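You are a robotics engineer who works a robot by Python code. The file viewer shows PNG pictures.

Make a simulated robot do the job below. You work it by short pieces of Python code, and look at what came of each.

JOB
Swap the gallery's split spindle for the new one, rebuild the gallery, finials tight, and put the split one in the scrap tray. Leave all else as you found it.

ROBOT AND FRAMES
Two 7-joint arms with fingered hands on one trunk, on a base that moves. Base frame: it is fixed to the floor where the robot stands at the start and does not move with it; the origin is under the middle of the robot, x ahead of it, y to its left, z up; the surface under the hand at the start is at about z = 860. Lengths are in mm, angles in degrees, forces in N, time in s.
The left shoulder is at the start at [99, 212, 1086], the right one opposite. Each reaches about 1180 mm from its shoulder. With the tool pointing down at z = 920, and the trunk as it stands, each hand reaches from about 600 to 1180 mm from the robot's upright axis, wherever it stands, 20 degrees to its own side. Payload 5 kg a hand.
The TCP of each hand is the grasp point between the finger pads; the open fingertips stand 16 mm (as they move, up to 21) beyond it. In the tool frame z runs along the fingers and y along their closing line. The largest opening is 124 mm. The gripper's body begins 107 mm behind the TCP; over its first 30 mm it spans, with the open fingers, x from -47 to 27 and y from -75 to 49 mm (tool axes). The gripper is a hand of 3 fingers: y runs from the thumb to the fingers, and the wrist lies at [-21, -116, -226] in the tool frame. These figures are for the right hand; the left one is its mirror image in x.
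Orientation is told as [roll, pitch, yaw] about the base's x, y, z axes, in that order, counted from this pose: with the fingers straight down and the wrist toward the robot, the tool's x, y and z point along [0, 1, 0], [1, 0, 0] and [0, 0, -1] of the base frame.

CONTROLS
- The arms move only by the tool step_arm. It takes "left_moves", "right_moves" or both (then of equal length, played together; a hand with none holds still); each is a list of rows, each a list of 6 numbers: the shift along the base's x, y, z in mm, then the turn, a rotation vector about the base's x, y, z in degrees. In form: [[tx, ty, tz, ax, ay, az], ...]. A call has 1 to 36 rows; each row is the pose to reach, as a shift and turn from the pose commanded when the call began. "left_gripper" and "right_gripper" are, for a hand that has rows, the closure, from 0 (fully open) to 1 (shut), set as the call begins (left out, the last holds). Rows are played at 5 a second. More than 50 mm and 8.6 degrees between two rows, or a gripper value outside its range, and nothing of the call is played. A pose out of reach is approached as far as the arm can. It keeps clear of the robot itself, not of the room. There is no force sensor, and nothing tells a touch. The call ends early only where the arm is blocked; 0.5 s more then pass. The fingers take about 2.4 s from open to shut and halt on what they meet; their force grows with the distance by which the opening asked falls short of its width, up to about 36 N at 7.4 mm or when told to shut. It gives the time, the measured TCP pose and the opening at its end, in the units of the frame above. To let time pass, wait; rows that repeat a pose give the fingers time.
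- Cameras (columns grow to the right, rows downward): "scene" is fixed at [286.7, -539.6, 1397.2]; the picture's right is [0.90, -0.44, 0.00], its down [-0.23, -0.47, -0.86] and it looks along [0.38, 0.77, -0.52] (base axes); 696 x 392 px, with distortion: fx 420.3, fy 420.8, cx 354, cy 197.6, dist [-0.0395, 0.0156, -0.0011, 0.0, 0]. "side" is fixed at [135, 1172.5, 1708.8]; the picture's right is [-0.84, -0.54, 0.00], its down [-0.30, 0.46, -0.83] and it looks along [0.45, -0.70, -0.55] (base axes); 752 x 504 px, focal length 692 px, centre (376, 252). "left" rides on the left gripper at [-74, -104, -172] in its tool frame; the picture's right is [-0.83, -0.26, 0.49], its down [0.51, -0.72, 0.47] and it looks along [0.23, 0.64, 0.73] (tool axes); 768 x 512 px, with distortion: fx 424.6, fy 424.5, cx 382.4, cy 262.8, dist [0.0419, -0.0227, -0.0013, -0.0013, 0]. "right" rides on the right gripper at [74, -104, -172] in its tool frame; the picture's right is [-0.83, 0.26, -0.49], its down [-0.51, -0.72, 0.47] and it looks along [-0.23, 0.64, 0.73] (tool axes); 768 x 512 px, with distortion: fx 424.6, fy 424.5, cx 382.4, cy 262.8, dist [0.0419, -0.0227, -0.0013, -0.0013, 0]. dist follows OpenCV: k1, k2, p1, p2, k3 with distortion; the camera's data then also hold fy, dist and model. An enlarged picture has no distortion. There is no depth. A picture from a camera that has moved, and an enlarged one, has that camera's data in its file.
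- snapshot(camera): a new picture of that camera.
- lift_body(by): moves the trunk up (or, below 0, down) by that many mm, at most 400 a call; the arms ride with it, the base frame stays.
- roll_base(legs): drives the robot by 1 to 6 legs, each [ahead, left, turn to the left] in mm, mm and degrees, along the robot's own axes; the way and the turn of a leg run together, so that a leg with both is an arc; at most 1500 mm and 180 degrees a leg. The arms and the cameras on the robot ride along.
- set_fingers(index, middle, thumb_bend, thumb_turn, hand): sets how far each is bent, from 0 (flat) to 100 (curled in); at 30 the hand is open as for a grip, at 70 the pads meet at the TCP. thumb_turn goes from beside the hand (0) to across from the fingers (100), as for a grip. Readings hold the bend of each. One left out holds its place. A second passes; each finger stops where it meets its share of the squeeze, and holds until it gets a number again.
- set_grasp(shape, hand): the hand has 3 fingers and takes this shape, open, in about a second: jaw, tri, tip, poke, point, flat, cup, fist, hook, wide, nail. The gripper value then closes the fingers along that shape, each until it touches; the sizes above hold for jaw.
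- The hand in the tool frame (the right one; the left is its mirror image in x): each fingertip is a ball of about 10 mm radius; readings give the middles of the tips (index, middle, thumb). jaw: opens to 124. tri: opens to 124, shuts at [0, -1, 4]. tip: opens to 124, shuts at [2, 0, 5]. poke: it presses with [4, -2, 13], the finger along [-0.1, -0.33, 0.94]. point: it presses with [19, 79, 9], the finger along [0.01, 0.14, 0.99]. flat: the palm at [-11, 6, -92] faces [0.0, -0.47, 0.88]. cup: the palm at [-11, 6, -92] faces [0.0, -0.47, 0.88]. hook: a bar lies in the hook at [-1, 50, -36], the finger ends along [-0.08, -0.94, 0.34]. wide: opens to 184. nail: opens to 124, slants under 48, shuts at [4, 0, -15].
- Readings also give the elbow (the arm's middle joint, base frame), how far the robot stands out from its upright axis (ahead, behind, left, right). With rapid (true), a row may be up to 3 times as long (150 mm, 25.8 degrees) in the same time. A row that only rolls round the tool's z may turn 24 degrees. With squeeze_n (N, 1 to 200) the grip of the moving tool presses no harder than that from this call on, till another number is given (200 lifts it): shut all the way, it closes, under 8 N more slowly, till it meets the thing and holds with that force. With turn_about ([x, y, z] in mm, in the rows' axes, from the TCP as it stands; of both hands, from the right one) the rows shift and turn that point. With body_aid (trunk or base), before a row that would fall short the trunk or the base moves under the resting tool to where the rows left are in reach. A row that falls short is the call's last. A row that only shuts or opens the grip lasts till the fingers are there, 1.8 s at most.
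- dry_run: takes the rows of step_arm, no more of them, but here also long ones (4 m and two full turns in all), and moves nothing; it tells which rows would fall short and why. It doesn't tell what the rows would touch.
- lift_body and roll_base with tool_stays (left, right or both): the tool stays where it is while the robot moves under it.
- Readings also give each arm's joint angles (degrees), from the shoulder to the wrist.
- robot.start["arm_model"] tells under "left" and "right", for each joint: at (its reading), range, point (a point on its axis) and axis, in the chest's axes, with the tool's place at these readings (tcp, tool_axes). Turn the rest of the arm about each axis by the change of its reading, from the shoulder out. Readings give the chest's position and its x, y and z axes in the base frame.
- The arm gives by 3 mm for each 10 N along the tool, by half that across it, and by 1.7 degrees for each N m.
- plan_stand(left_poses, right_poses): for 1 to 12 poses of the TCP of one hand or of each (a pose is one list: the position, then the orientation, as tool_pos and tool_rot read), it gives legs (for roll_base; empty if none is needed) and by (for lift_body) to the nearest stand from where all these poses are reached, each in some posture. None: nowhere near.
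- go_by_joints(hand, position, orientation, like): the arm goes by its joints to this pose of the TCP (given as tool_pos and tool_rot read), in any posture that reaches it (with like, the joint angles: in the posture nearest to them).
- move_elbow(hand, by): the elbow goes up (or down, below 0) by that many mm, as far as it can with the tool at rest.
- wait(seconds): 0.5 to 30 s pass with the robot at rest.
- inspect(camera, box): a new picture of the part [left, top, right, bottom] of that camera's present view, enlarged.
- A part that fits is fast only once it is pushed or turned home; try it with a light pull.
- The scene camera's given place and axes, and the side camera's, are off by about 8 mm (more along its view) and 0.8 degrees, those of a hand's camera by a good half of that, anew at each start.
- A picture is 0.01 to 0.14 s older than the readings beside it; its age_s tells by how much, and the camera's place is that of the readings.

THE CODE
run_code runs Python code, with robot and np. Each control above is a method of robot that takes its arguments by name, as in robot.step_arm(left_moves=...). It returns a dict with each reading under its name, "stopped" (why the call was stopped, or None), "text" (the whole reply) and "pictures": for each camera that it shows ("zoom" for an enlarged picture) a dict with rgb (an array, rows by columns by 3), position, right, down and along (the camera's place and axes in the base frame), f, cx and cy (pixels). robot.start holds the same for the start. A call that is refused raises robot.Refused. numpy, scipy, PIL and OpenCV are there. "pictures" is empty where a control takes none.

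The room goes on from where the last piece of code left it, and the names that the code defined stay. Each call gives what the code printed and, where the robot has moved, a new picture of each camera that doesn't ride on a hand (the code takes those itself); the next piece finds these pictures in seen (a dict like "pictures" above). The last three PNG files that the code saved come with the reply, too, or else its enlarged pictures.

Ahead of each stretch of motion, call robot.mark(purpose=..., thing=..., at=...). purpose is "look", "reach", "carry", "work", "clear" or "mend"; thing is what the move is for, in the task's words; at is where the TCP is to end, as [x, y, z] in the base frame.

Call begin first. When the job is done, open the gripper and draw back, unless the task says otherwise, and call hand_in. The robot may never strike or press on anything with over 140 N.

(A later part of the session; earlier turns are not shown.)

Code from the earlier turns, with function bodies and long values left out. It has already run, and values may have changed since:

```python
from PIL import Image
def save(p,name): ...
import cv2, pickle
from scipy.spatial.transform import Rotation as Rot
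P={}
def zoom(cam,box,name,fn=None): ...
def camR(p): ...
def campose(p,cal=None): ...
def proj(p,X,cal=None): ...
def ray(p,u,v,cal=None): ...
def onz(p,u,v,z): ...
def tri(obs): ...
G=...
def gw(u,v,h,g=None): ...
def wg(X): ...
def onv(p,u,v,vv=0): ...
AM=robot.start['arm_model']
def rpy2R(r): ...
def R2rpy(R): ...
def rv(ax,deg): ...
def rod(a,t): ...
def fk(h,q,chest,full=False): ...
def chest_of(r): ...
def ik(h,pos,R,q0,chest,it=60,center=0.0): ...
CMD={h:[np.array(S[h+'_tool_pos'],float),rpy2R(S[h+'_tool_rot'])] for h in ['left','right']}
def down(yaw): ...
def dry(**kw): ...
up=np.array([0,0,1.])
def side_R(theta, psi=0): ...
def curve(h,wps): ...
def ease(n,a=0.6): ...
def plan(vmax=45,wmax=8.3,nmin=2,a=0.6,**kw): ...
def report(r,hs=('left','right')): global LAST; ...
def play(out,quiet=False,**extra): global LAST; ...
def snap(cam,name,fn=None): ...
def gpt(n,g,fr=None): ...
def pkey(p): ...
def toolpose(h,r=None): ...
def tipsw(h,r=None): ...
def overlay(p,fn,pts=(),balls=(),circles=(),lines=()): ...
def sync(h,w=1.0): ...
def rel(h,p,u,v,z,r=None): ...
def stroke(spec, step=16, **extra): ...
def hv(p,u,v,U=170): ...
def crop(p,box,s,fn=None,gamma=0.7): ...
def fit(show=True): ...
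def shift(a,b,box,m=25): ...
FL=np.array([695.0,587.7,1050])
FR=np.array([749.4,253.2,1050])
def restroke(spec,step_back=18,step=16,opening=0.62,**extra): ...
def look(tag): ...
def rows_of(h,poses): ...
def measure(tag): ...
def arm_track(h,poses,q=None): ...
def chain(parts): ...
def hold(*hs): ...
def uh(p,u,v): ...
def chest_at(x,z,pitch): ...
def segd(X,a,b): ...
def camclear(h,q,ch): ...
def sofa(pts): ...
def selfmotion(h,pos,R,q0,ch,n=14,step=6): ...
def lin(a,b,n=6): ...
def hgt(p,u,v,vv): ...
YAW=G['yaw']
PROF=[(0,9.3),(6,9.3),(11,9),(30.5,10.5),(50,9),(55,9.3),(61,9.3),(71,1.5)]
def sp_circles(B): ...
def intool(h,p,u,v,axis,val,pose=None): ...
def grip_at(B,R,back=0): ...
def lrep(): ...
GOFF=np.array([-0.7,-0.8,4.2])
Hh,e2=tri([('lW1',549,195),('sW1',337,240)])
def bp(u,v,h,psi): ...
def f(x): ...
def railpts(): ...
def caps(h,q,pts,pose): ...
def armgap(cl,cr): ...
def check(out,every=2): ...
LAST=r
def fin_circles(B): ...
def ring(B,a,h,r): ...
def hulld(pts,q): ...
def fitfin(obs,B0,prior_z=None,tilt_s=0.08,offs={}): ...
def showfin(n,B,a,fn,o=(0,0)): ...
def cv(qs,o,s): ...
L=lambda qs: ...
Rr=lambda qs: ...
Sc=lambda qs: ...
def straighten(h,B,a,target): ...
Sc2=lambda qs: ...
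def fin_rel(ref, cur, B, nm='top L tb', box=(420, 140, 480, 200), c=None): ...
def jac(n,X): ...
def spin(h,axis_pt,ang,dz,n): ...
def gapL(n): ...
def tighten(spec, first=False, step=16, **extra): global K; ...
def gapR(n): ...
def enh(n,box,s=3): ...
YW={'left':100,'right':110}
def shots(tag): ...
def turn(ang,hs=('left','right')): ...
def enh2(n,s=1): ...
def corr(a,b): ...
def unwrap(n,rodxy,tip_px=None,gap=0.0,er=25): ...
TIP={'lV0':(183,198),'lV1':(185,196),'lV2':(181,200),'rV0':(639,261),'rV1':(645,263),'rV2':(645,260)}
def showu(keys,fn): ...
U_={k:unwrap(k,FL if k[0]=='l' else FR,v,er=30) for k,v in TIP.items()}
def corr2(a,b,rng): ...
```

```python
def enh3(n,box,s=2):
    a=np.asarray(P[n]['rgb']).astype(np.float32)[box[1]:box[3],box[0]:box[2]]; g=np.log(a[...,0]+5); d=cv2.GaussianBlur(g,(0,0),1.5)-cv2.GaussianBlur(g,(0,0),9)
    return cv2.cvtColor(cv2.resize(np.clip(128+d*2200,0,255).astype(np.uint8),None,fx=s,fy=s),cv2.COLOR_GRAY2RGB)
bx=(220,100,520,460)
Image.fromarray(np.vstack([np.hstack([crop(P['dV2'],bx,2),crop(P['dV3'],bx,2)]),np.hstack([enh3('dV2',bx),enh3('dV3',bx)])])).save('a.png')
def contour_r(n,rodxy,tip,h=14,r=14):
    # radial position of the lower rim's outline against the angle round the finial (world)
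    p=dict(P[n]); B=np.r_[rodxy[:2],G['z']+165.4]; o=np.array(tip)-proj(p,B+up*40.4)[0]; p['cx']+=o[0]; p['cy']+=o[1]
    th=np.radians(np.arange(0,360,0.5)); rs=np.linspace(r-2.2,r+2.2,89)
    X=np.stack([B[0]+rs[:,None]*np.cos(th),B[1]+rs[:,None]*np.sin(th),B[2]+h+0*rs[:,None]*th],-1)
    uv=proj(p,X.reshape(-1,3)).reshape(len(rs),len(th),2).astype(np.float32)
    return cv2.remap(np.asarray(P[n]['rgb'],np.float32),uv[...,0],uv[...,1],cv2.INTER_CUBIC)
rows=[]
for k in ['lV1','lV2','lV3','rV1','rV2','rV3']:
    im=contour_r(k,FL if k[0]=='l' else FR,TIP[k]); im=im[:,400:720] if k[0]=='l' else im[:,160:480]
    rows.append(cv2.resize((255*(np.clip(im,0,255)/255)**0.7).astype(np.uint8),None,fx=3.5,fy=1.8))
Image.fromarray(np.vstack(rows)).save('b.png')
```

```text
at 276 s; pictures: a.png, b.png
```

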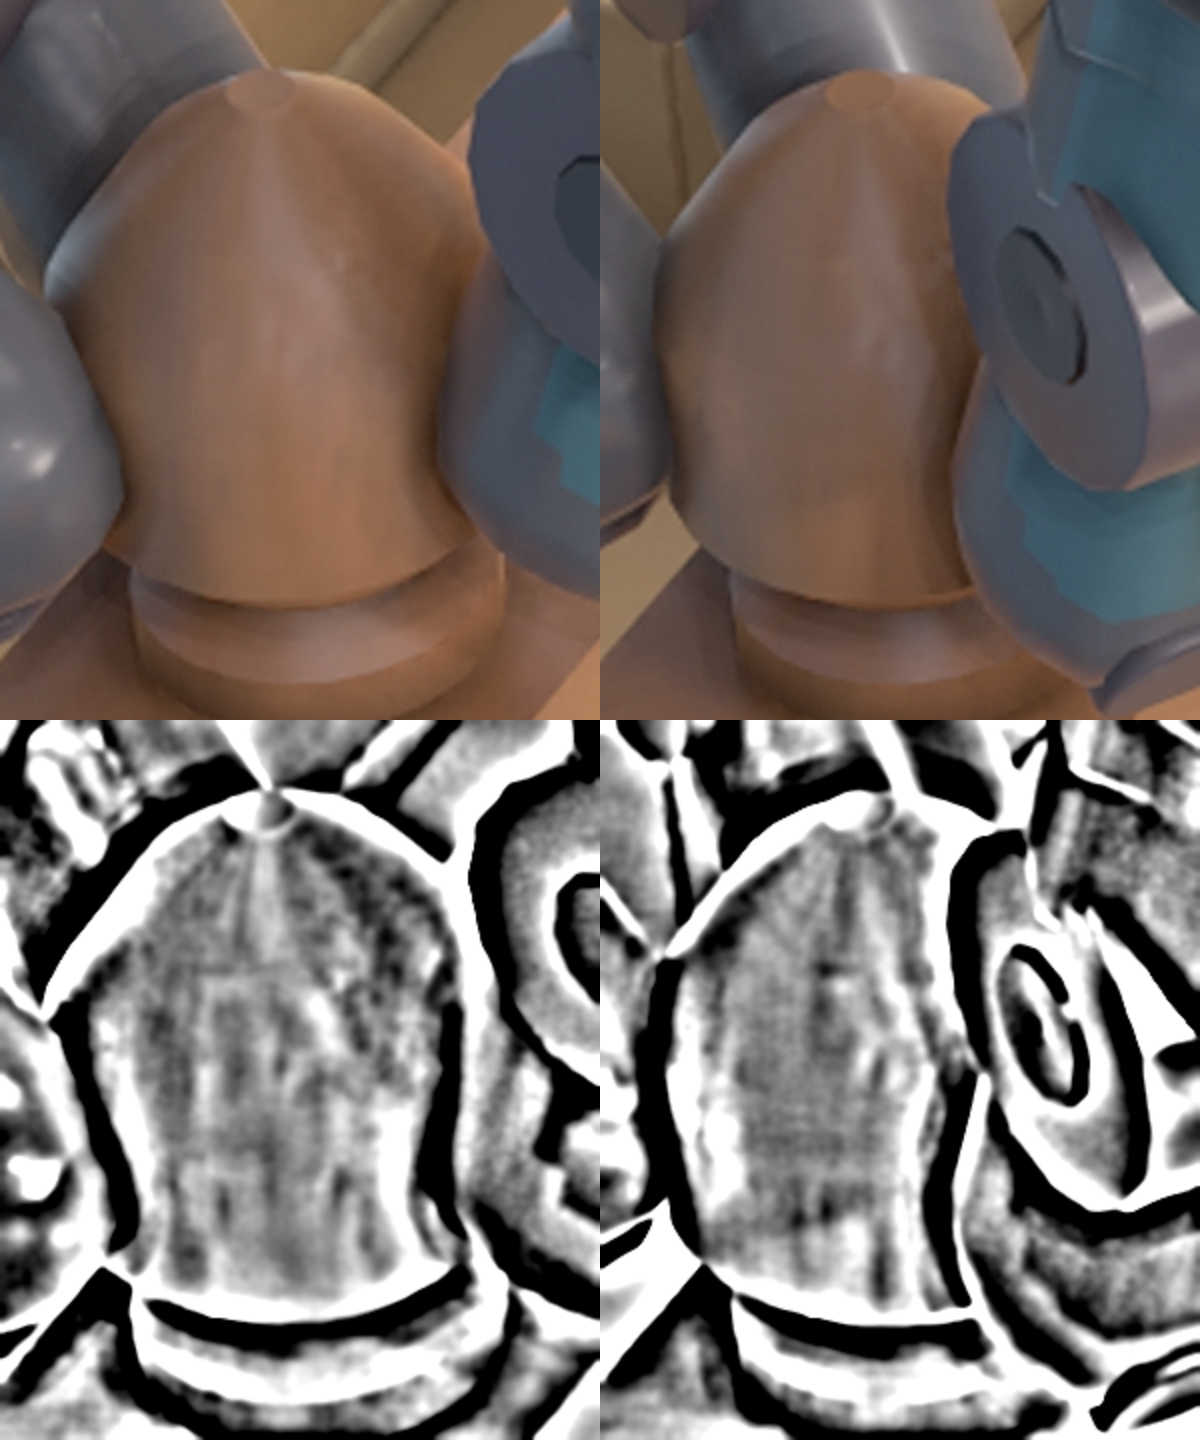

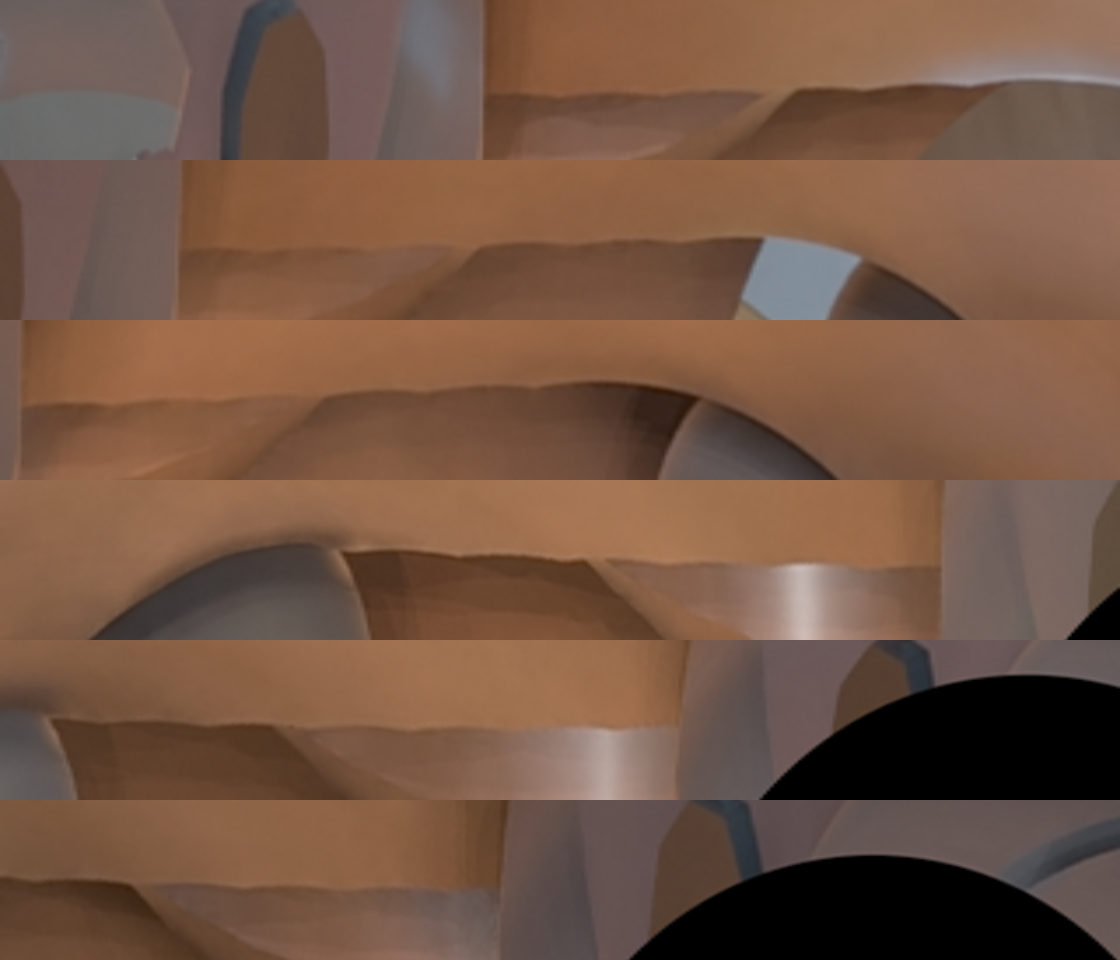

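```python
def unw2(n,rodxy,tip,hs=np.linspace(14.6,37,90),er=10):
    p=dict(P[n]); B=np.r_[rodxy[:2],G['z']+165.4]; o=np.array(tip)-proj(p,B+up*40.4)[0]; p['cx']+=o[0]; p['cy']+=o[1]
    rs=np.interp(hs,[14,26,36,40.4],[14,14,7.8,2]); th=np.radians(np.arange(0,360,0.5))
    X=np.stack([B[0]+rs[:,None]*np.cos(th),B[1]+rs[:,None]*np.sin(th),B[2]+hs[:,None]+0*th],-1)
    uv=proj(p,X.reshape(-1,3)).reshape(len(hs),len(th),2).astype(np.float32)
    return cv2.remap(np.asarray(P[n]['rgb'],np.float32),uv[...,0],uv[...,1],cv2.INTER_CUBIC)
def hp(im,s0=1.5,s1=9):
    g=np.log(np.maximum(im[...,0],3)); return cv2.GaussianBlur(g,(0,0),sigmaX=s0,sigmaY=3)-cv2.GaussianBlur(g,(0,0),sigmaX=s1,sigmaY=3)
a=unw2('dV2',FL,(350.5,146)); b=unw2('dV3',FL,(349.5,146))
A_,B_=hp(a),hp(b)
Image.fromarray(cv2.resize(np.clip(128+np.vstack([A_[::-1,130:400],B_[::-1,130:400]])*5000,0,255).astype(np.uint8),None,fx=4,fy=4)).save('a.png')
for lo,hi,r0,r1 in [(200,290,0,45),(190,290,45,85)]:
    print({s/2:round(float(np.corrcoef(np.clip(A_[r0:r1,lo-s:hi-s],-.02,.02).ravel(),np.clip(B_[r0:r1,lo:hi],-.02,.02).ravel())[0,1]),2) for s in range(-52,12,4)})
```

```text
{-26.0: 0.47, -24.0: 0.57, -22.0: 0.61, -20.0: 0.4, -18.0: 0.05, -16.0: -0.24, -14.0: -0.3, -12.0: -0.23, -10.0: -0.11, -8.0: -0.02, -6.0: -0.04, -4.0: -0.11, -2.0: -0.06, 0.0: 0.08, 2.0: 0.12, 4.0: 0.04}
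{-26.0: -0.09, -24.0: 0.08, -22.0: 0.2, -20.0: 0.22, -18.0: 0.13, -16.0: -0.02, -14.0: -0.06, -12.0: 0.04, -10.0: 0.18, -8.0: 0.27, -6.0: 0.29, -4.0: 0.31, -2.0: 0.37, 0.0: 0.37, 2.0: 0.17, 4.0: -0.06}
at 276 s; pictures: a.png
```

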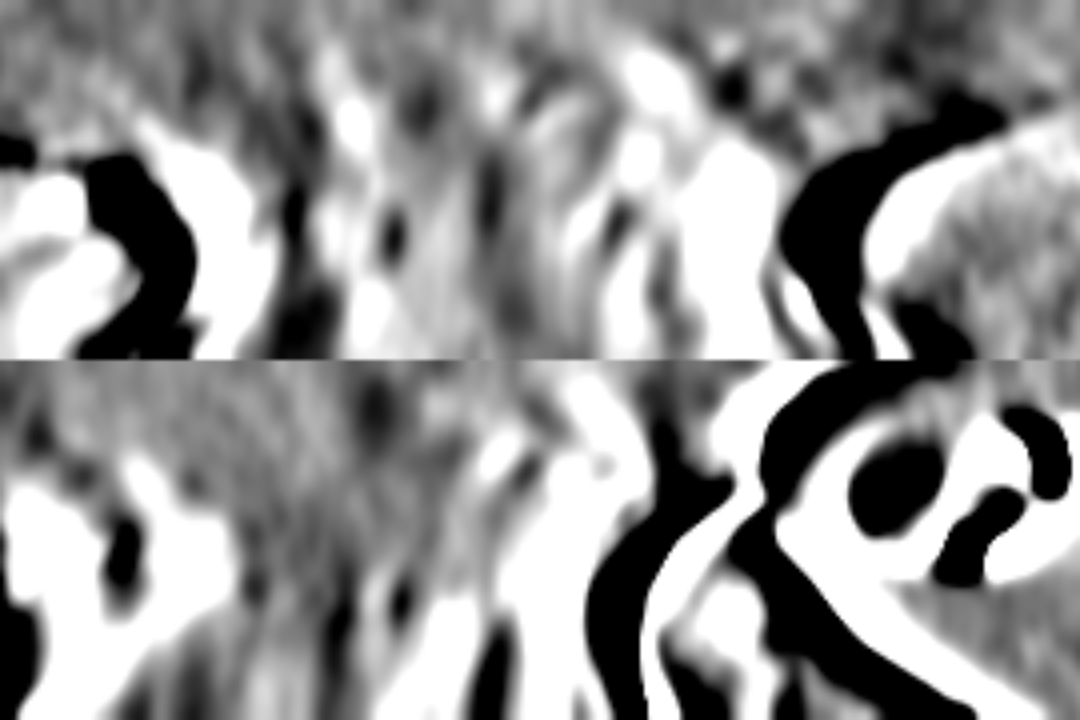

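```python
def rim_edge(n,rodxy,tip,th0,th1,h=14,r=14,w=1.2):
    p=dict(P[n]); B=np.r_[rodxy[:2],G['z']+165.4]; o=np.array(tip)-proj(p,B+up*40.4)[0]; p['cx']+=o[0]; p['cy']+=o[1]
    thd=np.arange(th0,th1,0.5); th=np.radians(thd); rs=np.linspace(r-w,r+w,121)
    X=np.stack([B[0]+rs[:,None]*np.cos(th),B[1]+rs[:,None]*np.sin(th),B[2]+h+0*rs[:,None]*th],-1)
    uv=proj(p,X.reshape(-1,3)).reshape(len(rs),len(th),2).astype(np.float32)
    im=cv2.remap(cv2.GaussianBlur(np.asarray(P[n]['rgb'],np.float32),(0,0),0.8),uv[...,0],uv[...,1],cv2.INTER_CUBIC)
    g=np.linalg.norm(np.gradient(cv2.GaussianBlur(im,(0,0),sigmaX=1,sigmaY=3),axis=0),axis=-1); k=g.argmax(0); e=[]
    for j,kk in enumerate(k):
        s=slice(max(kk-8,0),kk+9); wgt=g[s,j]**3; e.append((rs[s]*wgt).sum()/wgt.sum())
    e=np.array(e); t=(thd-thd.mean())/50
    M=np.c_[np.cos(20*th),np.sin(20*th),t**0,t,t**2,t**3]; c=np.linalg.lstsq(M,e,rcond=None)[0]
    return round(np.degrees(np.arctan2(c[1],c[0]))/20%18,1),round(float(np.hypot(c[0],c[1])),3),round(float(np.std(e-M@c)),3),im
ims=[]
for n,tp in [('dV2',(350.5,146)),('dV3',(349.5,146))]:
    o=rim_edge(n,FL,tp,72,150,w=1.5); print(n,o[:3]); ims.append(cv2.resize(np.clip(o[3],0,255).astype(np.uint8),None,fx=5,fy=2))
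Image.fromarray(np.vstack(ims)).save('a.png')
for n,y in [('lV0',100),('lV1',55),('lV2',10),('lV3',-12)]: print(n,rim_edge(n,FL,TIP[n],y+218,y+285)[:3])
for n,y in [('rV0',110),('rV1',65),('rV2',20),('rV3',-2)]: print(n,rim_edge(n,FR,TIP[n],y+72,y+142)[:3])
Image.fromarray(np.hstack([crop(P['rV2'],(590,210,700,320),4),crop(P['rV3'],(590,210,700,320),4)])).save('b.png'); print(TIP)
```

```text
dV2 (np.float64(16.6), 0.065, 0.171)
dV3 (np.float64(14.3), 0.053, 0.209)
lV0 (np.float64(13.8), 0.04, 0.079)
lV1 (np.float64(4.2), 0.05, 0.11)
lV2 (np.float64(15.0), 0.038, 0.084)
lV3 (np.float64(11.9), 0.03, 0.051)
rV0 (np.float64(1.8), 0.102, 0.234)
rV1 (np.float64(17.8), 0.008, 0.048)
rV2 (np.float64(14.6), 0.013, 0.034)
rV3 (np.float64(10.4), 0.038, 0.087)
{'lV0': (183, 198), 'lV1': (185, 196), 'lV2': (181, 200), 'rV0': (639, 261), 'rV1': (645, 263), 'rV2': (645, 260), 'lV3': (179.0, 202.8), 'rV3': (637.0, 254.0)}
at 276 s; pictures: a.png, b.png
```

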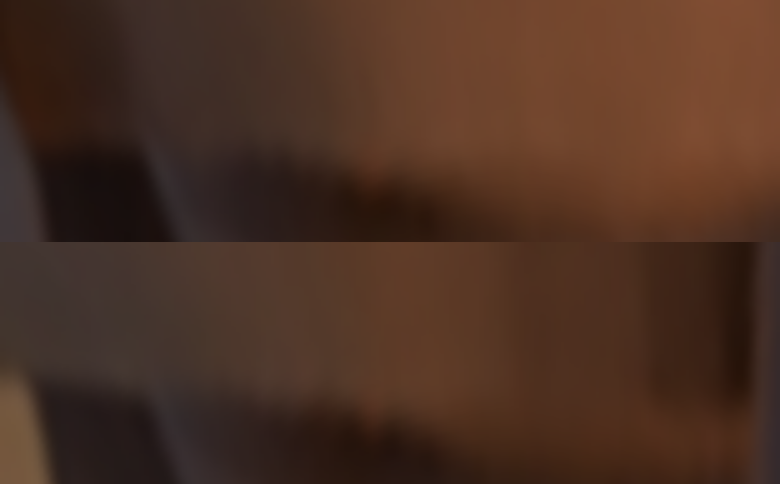

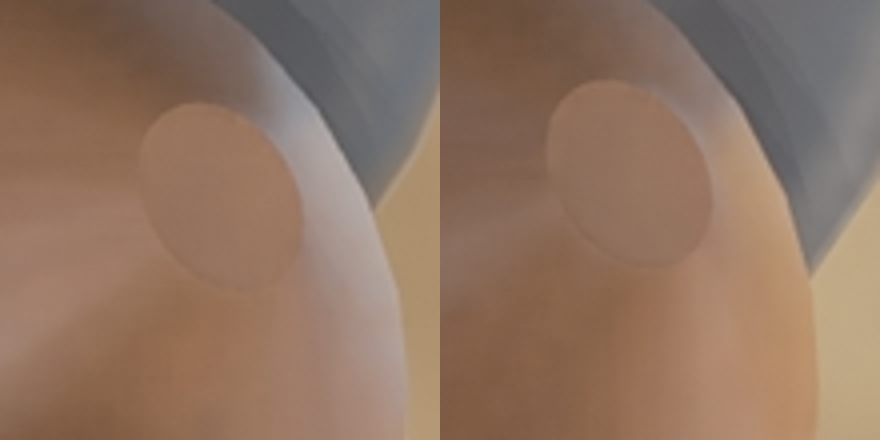

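```python
def rim_img(n,rodxy,tip,th0,th1,h=14,r=14,w=0.9):
    p=dict(P[n]); B=np.r_[rodxy[:2],G['z']+165.4]; o=np.array(tip)-proj(p,B+up*40.4)[0]; p['cx']+=o[0]; p['cy']+=o[1]
    th=np.radians(np.arange(th0,th1,0.125)); rs=np.linspace(r-w,r+w,170)
    X=np.stack([B[0]+rs[:,None]*np.cos(th),B[1]+rs[:,None]*np.sin(th),B[2]+h+0*rs[:,None]*th],-1)
    uv=proj(p,X.reshape(-1,3)).reshape(len(rs),len(th),2).astype(np.float32)
    im=cv2.remap(np.asarray(P[n]['rgb'],np.float32),uv[...,0],uv[...,1],cv2.INTER_CUBIC)
    im=cv2.GaussianBlur(im,(0,0),sigmaX=5,sigmaY=2); g=np.linalg.norm(np.gradient(im,axis=0),axis=-1); g=g/(g.max(0,keepdims=True)+0.02)
    out=cv2.cvtColor((255*g**3).astype(np.uint8),cv2.COLOR_GRAY2RGB)
    for t in range(int(np.ceil(th0/18))*18,int(th1),18): x=int((t-th0)*8); out[:14,x:x+2]=(255,0,0); out[-14:,x:x+2]=(255,0,0)
    return out
Image.fromarray(np.vstack([rim_img(k,FL,TIP[k],198,378,r=14.2) for k in ['lV0','lV1','lV2','lV3']])).save('a.png')
Image.fromarray(np.vstack([rim_img(k,FR,TIP[k],72,252,r=14.2) for k in ['rV0','rV1','rV2','rV3']])).save('b.png')
```

```text
at 276 s; pictures: a.png, b.png
```

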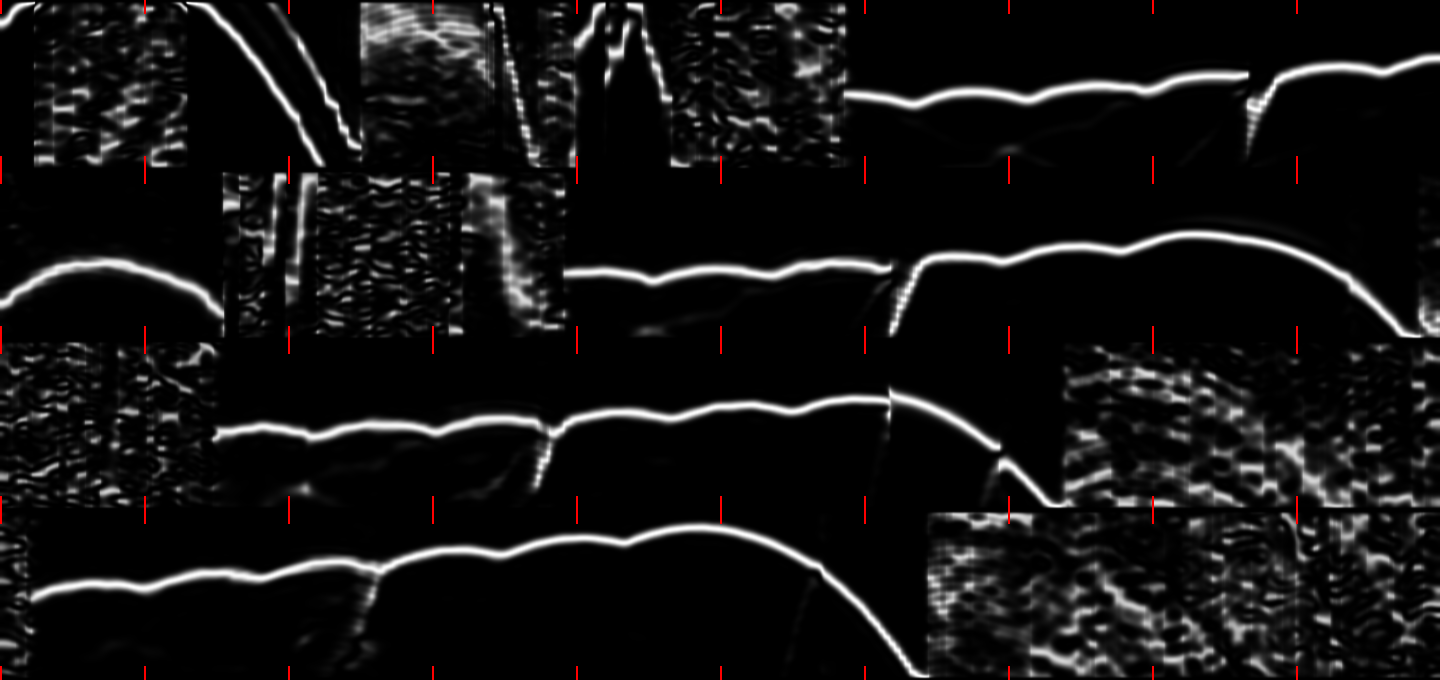

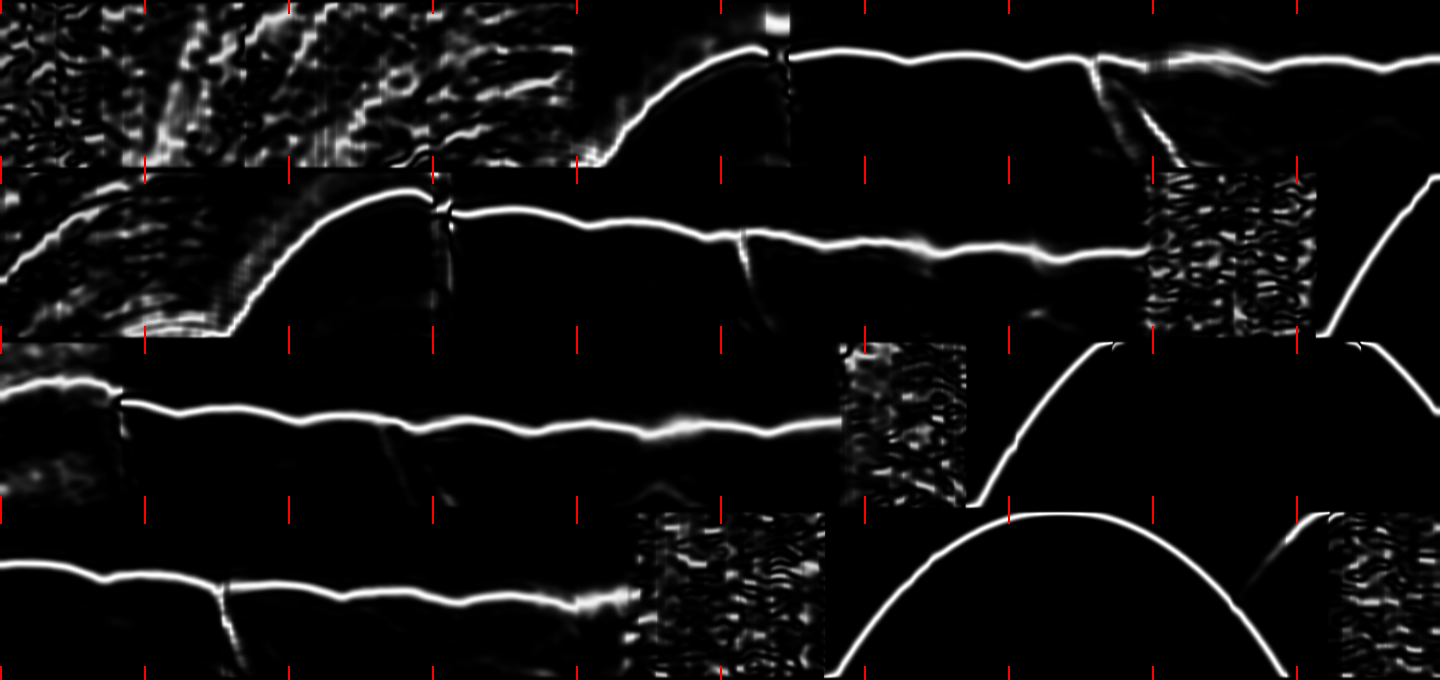

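```python
def edge_y(n,x0,x1,y0,y1,sign=-1):
    a=np.asarray(P[n]['rgb'],float)[y0:y1,x0:x1,0].mean(1); g=sign*np.gradient(a); k=int(g[1:-1].argmax())+1
    return y0+k+0.5*(g[k-1]-g[k+1])/(g[k-1]-2*g[k]+g[k+1])
def rim_h(n,U,yguess_h=14.0):
    # height of the lower rim's nearest point, from its brightness edge
    p=P[n]; o,_=campose(p); A0=np.r_[(FL if U>0 else FR)[:2],G['z']+165.4]; dirn=(o-A0)*[1,1,0]; dirn/=np.linalg.norm(dirn)
    hs=np.arange(11.5,20.5,0.02); prof=0
    for ang in np.arange(-14,15,2):
        X=A0+14*(rv([0,0,1],ang)@dirn)+hs[:,None]*up; uv=proj(p,X).astype(np.float32)
        prof=prof+cv2.remap(cv2.GaussianBlur(np.asarray(p['rgb'],np.float32)[...,0],(0,0),0.7),uv[:,:1],uv[:,1:],cv2.INTER_CUBIC)[:,0]
    from scipy.ndimage import gaussian_filter1d
    g=gaussian_filter1d(prof,6,order=1); return round(float(hs[g.argmax()]),2)
print('L scene',[(n,rim_h(n,1)) for n in ['s1','sD1','sE1','sF1','sG1','sH1','sI1','sJ1']+['sT%d'%k for k in range(1,8)]+['sV0']])
print('R scene',[(n,rim_h(n,-1)) for n in ['sE2','sF2','sG2','sH2','sI2','sJ2','sK12','sq2']+['sU%d'%k for k in range(1,8)]])
zoom('side',[215,305,405,435],'d1b')
print('L side',[(n,rim_h(n,1)) for n in ['d1','d1b','dV2','dV3']])
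Image.fromarray(np.hstack([crop(P['d1'],(170,30,270,150),6),crop(P['d1b'],(170,30,270,150),6)])).save('a.png')
```

```text
L scene [('s1', 13.32), ('sD1', 13.92), ('sE1', 14.58), ('sF1', 15.34), ('sG1', 16.0), ('sH1', 16.6), ('sI1', 17.34), ('sJ1', 18.08), ('sT1', 17.66), ('sT2', 17.0), ('sT3', 16.42), ('sT4', 15.74), ('sT5', 15.12), ('sT6', 14.54), ('sT7', 13.86), ('sV0', 13.34)]
R scene [('sE2', 14.2), ('sF2', 14.74), ('sG2', 15.34), ('sH2', 15.94), ('sI2', 16.58), ('sJ2', 17.18), ('sK12', 17.82), ('sq2', 17.36), ('sU1', 16.76), ('sU2', 16.22), ('sU3', 15.62), ('sU4', 15.04), ('sU5', 14.4), ('sU6', 13.78), ('sU7', 13.2)]
L side [('d1', 12.86), ('d1b', 12.46), ('dV2', 11.92), ('dV3', 11.78)]
at 276 s; pictures: a.png
```

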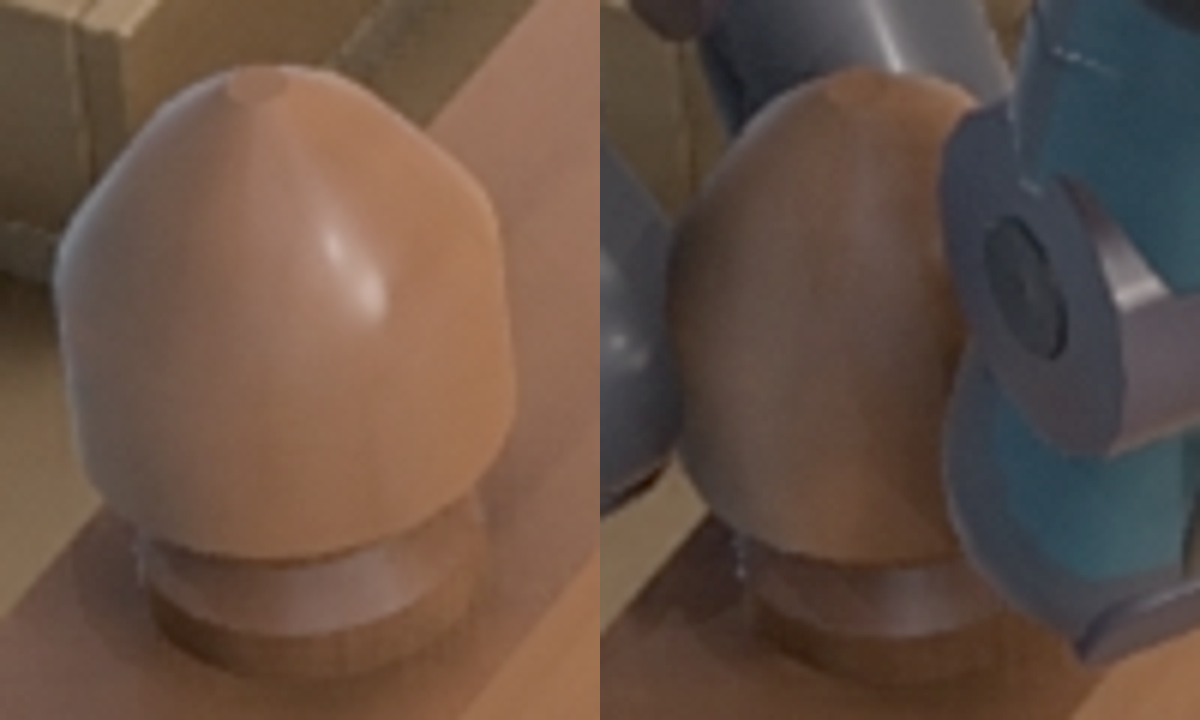

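```python
SP=np.r_[Hh[:2],G['z']+G['rh']+30]; R4=side_R(20,-35)
cl=CMD['left'][0].copy()
out=chain([hold('left'),dict(vmax=40,a=0.5,left=[(cl+up*45,down(YW['left'])),(gw(150,-70,240),down(-35)),(gw(80,-190,205),side_R(65,5)),(gw(-30,-280,130),side_R(35,-22)),(grip_at(SP,R4,55)+up*8,R4)])])
check(out,2); rr=dry(**out)
```

```text
0 | l [169.  -0. 190.] q[ -2.  98.  30.  97.  98. -51.  -1.] e0 elb[ 351. -527.  425.] cam110 sofa288 gap 154
 2 | l [169.  -0. 235.] q[  0.  99.  32.  96.  99. -55.  -1.] e0 elb[ 350. -526.  436.] cam110 sofa299 gap 158
 4 | l [164. -22. 239.] q[  1.  97.  33.  96. 105. -59. -14.] e0 elb[ 355. -536.  420.] cam109 sofa283 gap 165
 6 | l [150. -70. 240.] q[  4.  91.  35. 100. 108. -67. -25.] e0 elb[ 364. -557.  382.] cam104 sofa246 gap 143
 8 | l [ 133. -109.  236.] q[  7.  83.  38. 108. 104. -72. -35.] e0 elb[ 368. -583.  322.] cam96 sofa185 gap 125
10 | l [ 111. -149.  223.] q[  8.  75.  41. 116. 102. -76. -47.] e0 elb[ 362. -607.  263.] cam85 sofa126 gap 121
12 | l [  82. -187.  206.] q[  7.  68.  44. 124. 102. -78. -60.] e0 elb[ 351. -630.  213.] cam73 sofa76 gap 133
14 | l [  45. -226.  184.] q[  6.  57.  46. 132. 101. -78. -74.] e0 elb[ 319. -674.  135.] cam69 sofa1 gap 164
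16 | l [   3. -261.  154.] q[  4.  46.  46. 138. 101. -77. -90.] e0 elb[ 273. -721.   70.] cam74 sofa-43 gap 196
18 | l [ -35. -282.  126.] q[   2.   38.   43.  141.  102.  -76. -106.] e0 elb[ 228. -760.   28.] cam84 sofa-40 gap 224
20 | l [ -67. -295.  100.] q[   1.   31.   39.  140.  105.  -76. -121.] e0 elb[ 186. -786.   -1.] cam94 sofa-13 gap 235
22 | l [ -91. -302.   79.] q[   1.   27.   35.  138.  106.  -77. -132.] e0 elb[ 157. -799.  -18.] cam101 sofa12 gap 242
22 | l [ -91. -302.   79.] q[   1.   27.   35.  138.  106.  -77. -132.] e0 elb[ 157. -799.  -18.] cam101 sofa12 gap 242
every row is in reach
left fingertips at the last pose, as now bent (base frame): [[431.0, 266.0, 926.0], [440.0, 264.0, 951.0], [449.0, 298.0, 935.0]]
at 276 s; pictures: scene, side
```

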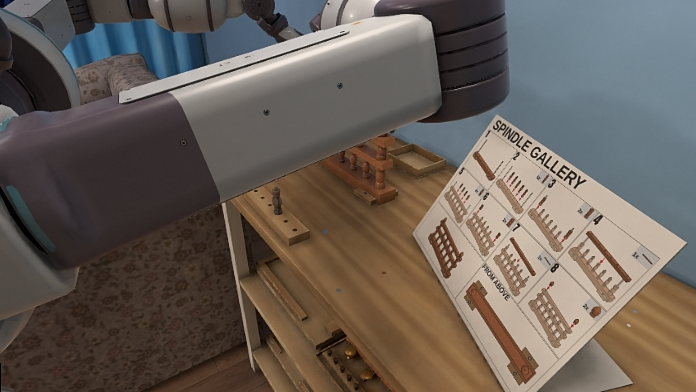

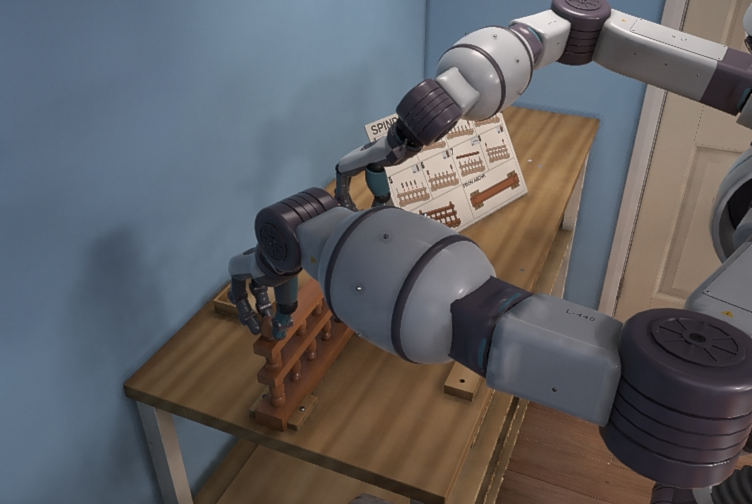

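```python
import inspect as _i
print(LAST['text'])
print(CMD)
print(SP, wg(SP))
```

```text
time_s: 276.2
left_tool_pos: [694.1, 591.2, 1050.6]
left_tool_rot: [0.3, 0.0, -11.2]
left_opening: 17.5
left_shape: tri
left_bend: [65.0, 67.0, 63.0, 100.0]
left_fingertips: [[-13.5, 17.7, 3.9], [13.3, 15.1, 4.0], [-2.8, -19.1, 2.7]]
left_joint angles: [-2.0, 98.2, 29.7, 97.3, 96.4, -51.4, 0.3]
left_elbow: [145.0, 684.8, 1284.0]
right_tool_pos: [750.4, 254.5, 1048.7]
right_tool_rot: [-0.1, -0.3, -1.5]
right_opening: 11.6
right_shape: tri
right_bend: [67.0, 63.0, 63.0, 100.0]
right_fingertips: [[12.8, 13.8, 5.0], [-7.5, 19.3, 6.0], [-1.0, -21.4, 2.3]]
right_joint angles: [129.9, 2.5, -97.9, 87.1, 64.6, -81.4, 89.7]
right_elbow: [545.0, -195.4, 1317.2]
left joints allow a turn about the tool's z of: [160.0, -180.0]
right joints allow a turn about the tool's z of: [90.0, -170.0]
trunk travel left (down, up): [-422.0, 141.0]
robot x, y, heading: [1.7, 1.7, 0.0]
stands out: [818.0, 264.0, 758.0, 285.0]
chest position: [56.8, 0.7, 1234.8]
chest axes: [[0.8809, -0.0002, -0.4732], [-0.0002, 1.0, -0.0009], [0.4732, 0.0009, 0.8809]]
{'left': [array([ 695. ,  587.7, 1050. ]), array([[ 0.21,  0.98,  0.  ],
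       [ 0.98, -0.21,  0.  ],
       [ 0.  ,  0.  , -1.  ]])], 'right': [array([ 749.4,  253.2, 1050. ]), array([[ 0.03,  1.  ,  0.  ],
       [ 1.  , -0.03,  0.  ],
       [ 0.  ,  0.  , -1.  ]])]}
[489.39 258.8  909.83] [-122.52 -255.91   50.06]
at 276 s; pictures: none, as the robot has not moved
```

```python
snap('scene','s_now','a.png'); snap('side','d_now','b.png')
print(GOFF, PROF, R4)
```

```text
[-0.7 -0.8  4.2] [(0, 9.3), (6, 9.3), (11, 9), (30.5, 10.5), (50, 9), (55, 9.3), (61, 9.3), (71, 1.5)] [[ 0.31 -0.43  0.85]
 [-0.15 -0.9  -0.41]
 [ 0.94  0.   -0.34]]
at 276 s; pictures: a.png, b.png
```

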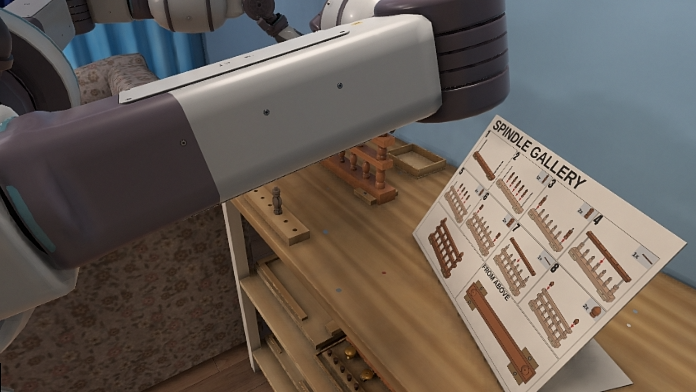

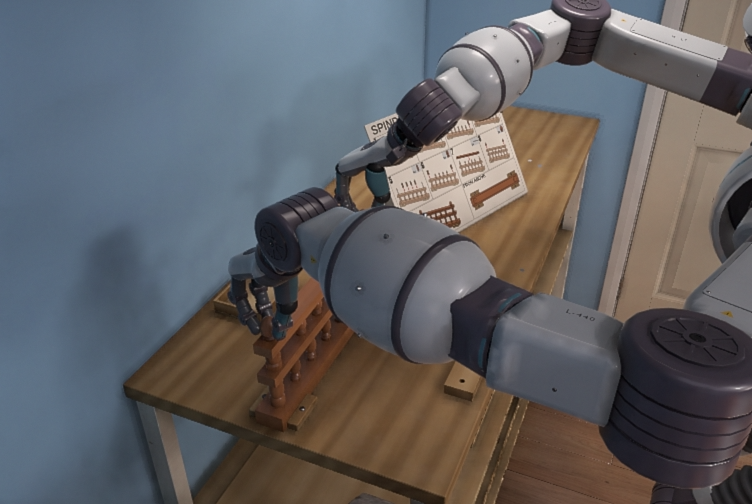

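```python
print({h:AM[h]['range'] for h in AM})
ch=chest_of(LAST)
for h in ('left','right'):
    pts=fk(h,LAST[h+'_joint angles'],ch,True)[2]; print(h,[wg(p).round(0) for p in pts[[2,3,5]]], np.linalg.norm(pts[3]-pts[2]),np.linalg.norm(pts[5]-pts[3]))
def side_Rr(theta,psi=0):
    a=np.radians(theta); z=np.array([np.cos(a),0,-np.sin(a)]); y=np.array([0,1.,0]); x=np.cross(y,z)
    return rv([0,0,1],YAW+psi)@np.array([x,y,z]).T
TR=gw(-85,192,16)
for th in (80,90,100,110):
    for psi in (-90,-75,-60,-45,-30,0,30):
        R=side_Rr(th,psi); q,e=ik('right',TR,R,LAST['right_joint angles'],ch,it=100); pts=fk('right',q,ch,True)[2]
        print(th,psi,q.round(0),round(e,1),wg(pts[3]).round(0),wg(pts[5]).round(0))
```

```text
{'left': [[-66.0, 170.0], [-23.0, 147.0], [-147.0, 147.0], [2.0, 144.0], [-164.0, 164.0], [-115.0, 115.0], [-172.0, 172.0]], 'right': [[-66.0, 170.0], [-23.0, 147.0], [-147.0, 147.0], [2.0, 144.0], [-164.0, 164.0], [-115.0, 115.0], [-172.0, 172.0]]}
left [array([  37., -640.,  383.]), array([ 352., -528.,  423.]), array([ 231., -102.,  415.])] 336.81774041123276 442.9663764590116
right [array([-548., -603.,  395.]), array([-580., -274.,  458.]), array([-168., -118.,  414.])] 336.79214507278033 443.0392898156531
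80 -90 [ 111.  -23. -102.   25.   59.  -62.   53.] 77.0 [-371. -289.  302.] [-127.   73.  226.]
80 -75 [ 111.  -23. -103.   25.   67.  -52.   35.] 32.2 [-371. -289.  307.] [-123.   71.  234.]
80 -60 [ 111.  -23. -100.   23.   76.  -46.   13.] 13.6 [-371. -289.  306.] [-137.   82.  239.]
80 -45 [108. -23. -84.  19.  75. -46. -14.] 6.9 [-370. -291.  293.] [-160.   95.  241.]
80 -30 [108. -23. -82.  15.  90. -47. -39.] 12.1 [-370. -291.  295.] [-186.  109.  241.]
80 0 [106. -17. -78.  17. 105. -62. -75.] 91.8 [-422. -279.  279.] [-272.  133.  217.]
80 30 [ 107.  -16.  -78.   17.  112.  -80. -101.] 128.4 [-425. -277.  286.] [-280.  137.  230.]
90 -90 [108. -23. -87.  24.  52. -57.  49.] 32.2 [-370. -292.  289.] [-130.   77.  235.]
90 -75 [107. -23. -83.  22.  60. -51.  28.] 10.7 [-370. -292.  290.] [-144.   86.  240.]
90 -60 [110. -23. -97.  18.  89. -44.   4.] 8.1 [-370. -289.  303.] [-168.  100.  240.]
90 -45 [108. -23. -84.   6.  95. -49. -28.] 88.7 [-370. -291.  295.] [-255.  132.  226.]
90 -30 [106. -16. -82.  22.  97. -54. -37.] 69.9 [-426. -279.  276.] [-244.  120.  216.]
90 0 [106. -16. -77.  17. 106. -70. -71.] 116.7 [-424. -279.  278.] [-278.  135.  216.]
90 30 [ 109.  -23.  -77.    2.  111.  -90. -101.] 163.4 [-371. -288.  308.] [-284.  141.  240.]
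100 -90 [110. -20. -97.  29.  68. -49.  53.] 0.0 [-398. -282.  300.] [-145.   76.  234.]
100 -75 [109. -20. -92.  24.  79. -45.  26.] 0.0 [-394. -283.  295.] [-173.   96.  234.]
100 -60 [108. -19. -87.  20.  91. -46.  -0.] 27.7 [-404. -282.  286.] [-216.  114.  225.]
100 -45 [107. -23. -78.   7.  99. -54. -30.] 58.9 [-371. -291.  289.] [-250.  128.  212.]
100 -30 [105. -16. -76.  19. 100. -60. -39.] 90.1 [-424. -281.  269.] [-267.  128.  204.]
100 0 [107. -23. -75.   5. 109. -80. -72.] 138.9 [-371. -291.  294.] [-260.  132.  217.]
100 30 [108. -16. -77.  17. 110. -94. -87.] 195.9 [-426. -276.  296.] [-282.  141.  250.]
110 -90 [109. -14. -94.  37.  69. -43.  57.] 0.1 [-446. -273.  288.] [-182.   76.  221.]
110 -75 [107. -17. -87.  26.  86. -42.  22.] 0.0 [-420. -279.  281.] [-209.  105.  221.]
110 -60 [107. -23. -73.   2.  98. -50. -17.] 69.2 [-371. -291.  291.] [-284.  134.  203.]
110 -45 [105. -23. -72.   7. 102. -58. -31.] 69.9 [-371. -293.  280.] [-245.  124.  196.]
110 -30 [104. -16. -72.  17. 104. -66. -39.] 108.6 [-424. -282.  263.] [-280.  131.  192.]
110 0 [108. -23. -73.   2. 110. -87. -68.] 171.2 [-372. -290.  298.] [-284.  137.  216.]
110 30 [ 110.  -23.  -77.    7.  111. -103.  -85.] 221.4 [-371. -288.  311.] [-249.  134.  257.]
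at 276 s; pictures: none, as the robot has not moved
```

```python
p0=CMD['left'][0].copy(); R0l=CMD['left'][1].copy()
res=[]
for th in (15,20,30,40,50):
    for psi in (-60,-45,-30,-15,0,15,30):
        R=side_R(th,psi); pg=grip_at(SP,R,0); pre=grip_at(SP,R,55)
        out=chain([dict(left=[(p0+up*50,R0l),(gw(60,-190,250),Rot.from_rotvec(0.5*Rot.from_matrix(R@R0l.T).as_rotvec()).as_matrix()@R0l),(pre+up*30,R),(pg,R)])])
        tr=arm_track('left',out['left'])
        s=min(sofa(t[2]) for t in tr); e=max(t[1] for t in tr)
        print(th,psi,len(tr),'sofa',round(s),'err',round(e,1),'q',tr[-1][0].round(0),'elb',wg(tr[-1][2][3]).round(0),'wrist',wg(tr[-1][2][5]).round(0),'cam',round(min(camclear('left',t[0],ch)[0] for t in tr)))
```

```text
15 -60 27 sofa -51 err 0.0 q [  18.   29.   23.  120.  115.  -97. -144.] elb [ 148. -671.  -44.] wrist [ 122. -264.  131.] cam 76
15 -45 25 sofa -50 err 0.1 q [  11.   26.   27.  128.  108.  -85. -141.] elb [ 131. -731.  -50.] wrist [ 112. -327.  131.] cam 81
15 -30 23 sofa -47 err 3.4 q [   2.   26.   27.  136.  100.  -67. -137.] elb [ 143. -795.  -29.] wrist [  85. -386.  131.] cam 87
15 -15 21 sofa -17 err 52.8 q [ -29.   68.   21.  143.  142.   -2. -172.] elb [ 360. -725.  244.] wrist [  44. -435.  131.] cam 97
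15 0 24 sofa 12 err 95.9 q [  17.  -23.   42.  144. -113.   88.   40.] elb [-255. -760.  -81.] wrist [   8. -457.  107.] cam 76
15 15 24 sofa 49 err 137.5 q [-53. 120.  14. 144. -57. -84.  46.] elb [ 261. -359.  369.] wrist [ -51. -474.   77.] cam 106
15 30 24 sofa 92 err 158.3 q [ -66.  133.   30.  144.  -38. -110.   42.] elb [ 177. -286.  309.] wrist [-141. -482.   70.] cam 109
20 -60 26 sofa -51 err 0.1 q [  18.   33.   21.  121.  114.  -95. -141.] elb [ 174. -663.  -27.] wrist [ 115. -261.  149.] cam 73
20 -45 24 sofa -50 err 0.0 q [  11.   29.   25.  129.  107.  -83. -136.] elb [ 157. -721.  -36.] wrist [ 106. -322.  149.] cam 78
20 -30 23 sofa -46 err 4.7 q [   1.   31.   25.  137.   99.  -64. -130.] elb [ 182. -781.   -6.] wrist [  81. -379.  149.] cam 85
20 -15 21 sofa -9 err 52.2 q [ -37.   74.   29.  144.  149.    2. -172.] elb [ 372. -689.  289.] wrist [  42. -427.  149.] cam 95
20 0 24 sofa 14 err 95.9 q [  22.  -23.   44.  144. -117.   95.   45.] elb [-260. -724.  -85.] wrist [  14. -443.  121.] cam 94
20 15 24 sofa 53 err 138.6 q [  99.   80. -127.  144.  -54.  -59.   36.] elb [ 341. -498.  307.] wrist [ -42. -459.   89.] cam 106
20 30 23 sofa 85 err 156.8 q [ -66.  129.   33.  144.  -36. -104.   43.] elb [ 200. -304.  311.] wrist [-138. -469.   78.] cam 109
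30 -60 26 sofa -51 err 0.1 q [  19.   42.   16.  123.  113.  -91. -133.] elb [ 226. -640.   17.] wrist [  98. -250.  184.] cam 69
30 -45 24 sofa -50 err 0.1 q [  12.   38.   22.  131.  105.  -81. -125.] elb [ 211. -693.    2.] wrist [  92. -307.  184.] cam 73
30 -30 22 sofa -47 err 4.6 q [   3.   39.   23.  138.   95.  -65. -116.] elb [ 226. -743.   22.] wrist [  71. -361.  184.] cam 80
30 -15 21 sofa -12 err 50.2 q [-53.  80.  48. 144.  44.  -6. -53.] elb [ 377. -650.  333.] wrist [  40. -405.  182.] cam 91
30 0 23 sofa 24 err 92.5 q [-66.  86.  54. 144. -32. -19.  27.] elb [ 373. -605.  345.] wrist [  20. -413.  158.] cam 100
30 15 23 sofa 55 err 133.0 q [ 113.   85. -131.  144.  -37.  -43.   36.] elb [ 355. -529.  335.] wrist [ -22. -421.  129.] cam 105
30 30 23 sofa 92 err 149.6 q [-66. 119.  43. 144. -27. -86.  43.] elb [ 258. -358.  320.] wrist [-125. -431.  108.] cam 109
40 -60 26 sofa -38 err 0.1 q [  22.   53.    9.  124.  113.  -86. -126.] elb [ 277. -607.   78.] wrist [  75. -237.  215.] cam 67
40 -45 24 sofa -49 err 0.1 q [  14.   48.   16.  131.  105.  -78. -116.] elb [ 265. -656.   57.] wrist [  73. -289.  215.] cam 70
40 -30 22 sofa -50 err 0.3 q [   8.   46.   20.  138.   93.  -68. -103.] elb [ 258. -697.   48.] wrist [  58. -339.  215.] cam 77
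40 -15 21 sofa 14 err 41.3 q [-66.  83.  66. 144.  68. -14. -64.] elb [ 375. -623.  352.] wrist [  31. -381.  214.] cam 91
40 0 22 sofa 34 err 79.7 q [-66.  86.  63. 144.  20. -18. -11.] elb [ 372. -601.  349.] wrist [  17. -383.  199.] cam 99
40 15 23 sofa 70 err 115.0 q [-66.  92.  60. 144.  -1. -33.  18.] elb [ 362. -551.  344.] wrist [ -15. -381.  185.] cam 105
40 30 23 sofa 96 err 136.1 q [-66. 107.  59. 144.  -2. -62.  34.] elb [ 315. -438.  334.] wrist [ -93. -374.  176.] cam 109
50 -60 26 sofa 34 err 0.1 q [  30.   66.   -5.  125.  116.  -79. -121.] elb [ 322. -563.  169.] wrist [  48. -222.  240.] cam 66
50 -45 23 sofa 4 err 0.0 q [  19.   61.    7.  131.  107.  -72. -108.] elb [ 315. -607.  137.] wrist [  51. -267.  240.] cam 70
50 -30 21 sofa -13 err 0.0 q [ 12.  58.  14. 137.  95. -66. -93.] elb [ 309. -644.  118.] wrist [  42. -312.  240.] cam 78
50 -15 21 sofa -7 err 25.3 q [  3.  64.  15. 142.  81. -51. -73.] elb [ 334. -658.  165.] wrist [  22. -352.  240.] cam 83
50 0 22 sofa 24 err 58.3 q [ -6.  79.  15. 144.  59. -34. -40.] elb [ 366. -616.  277.] wrist [   6. -362.  234.] cam 94
50 15 22 sofa 61 err 86.2 q [ 137.   88. -134.  144.   29.  -34.    4.] elb [ 361. -545.  356.] wrist [ -19. -357.  228.] cam 104
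50 30 23 sofa 86 err 104.3 q [ 146.   73. -146.  144.   17.  -50.   36.] elb [ 319. -447.  413.] wrist [ -71. -348.  229.] cam 108
at 276 s; pictures: none, as the robot has not moved
```

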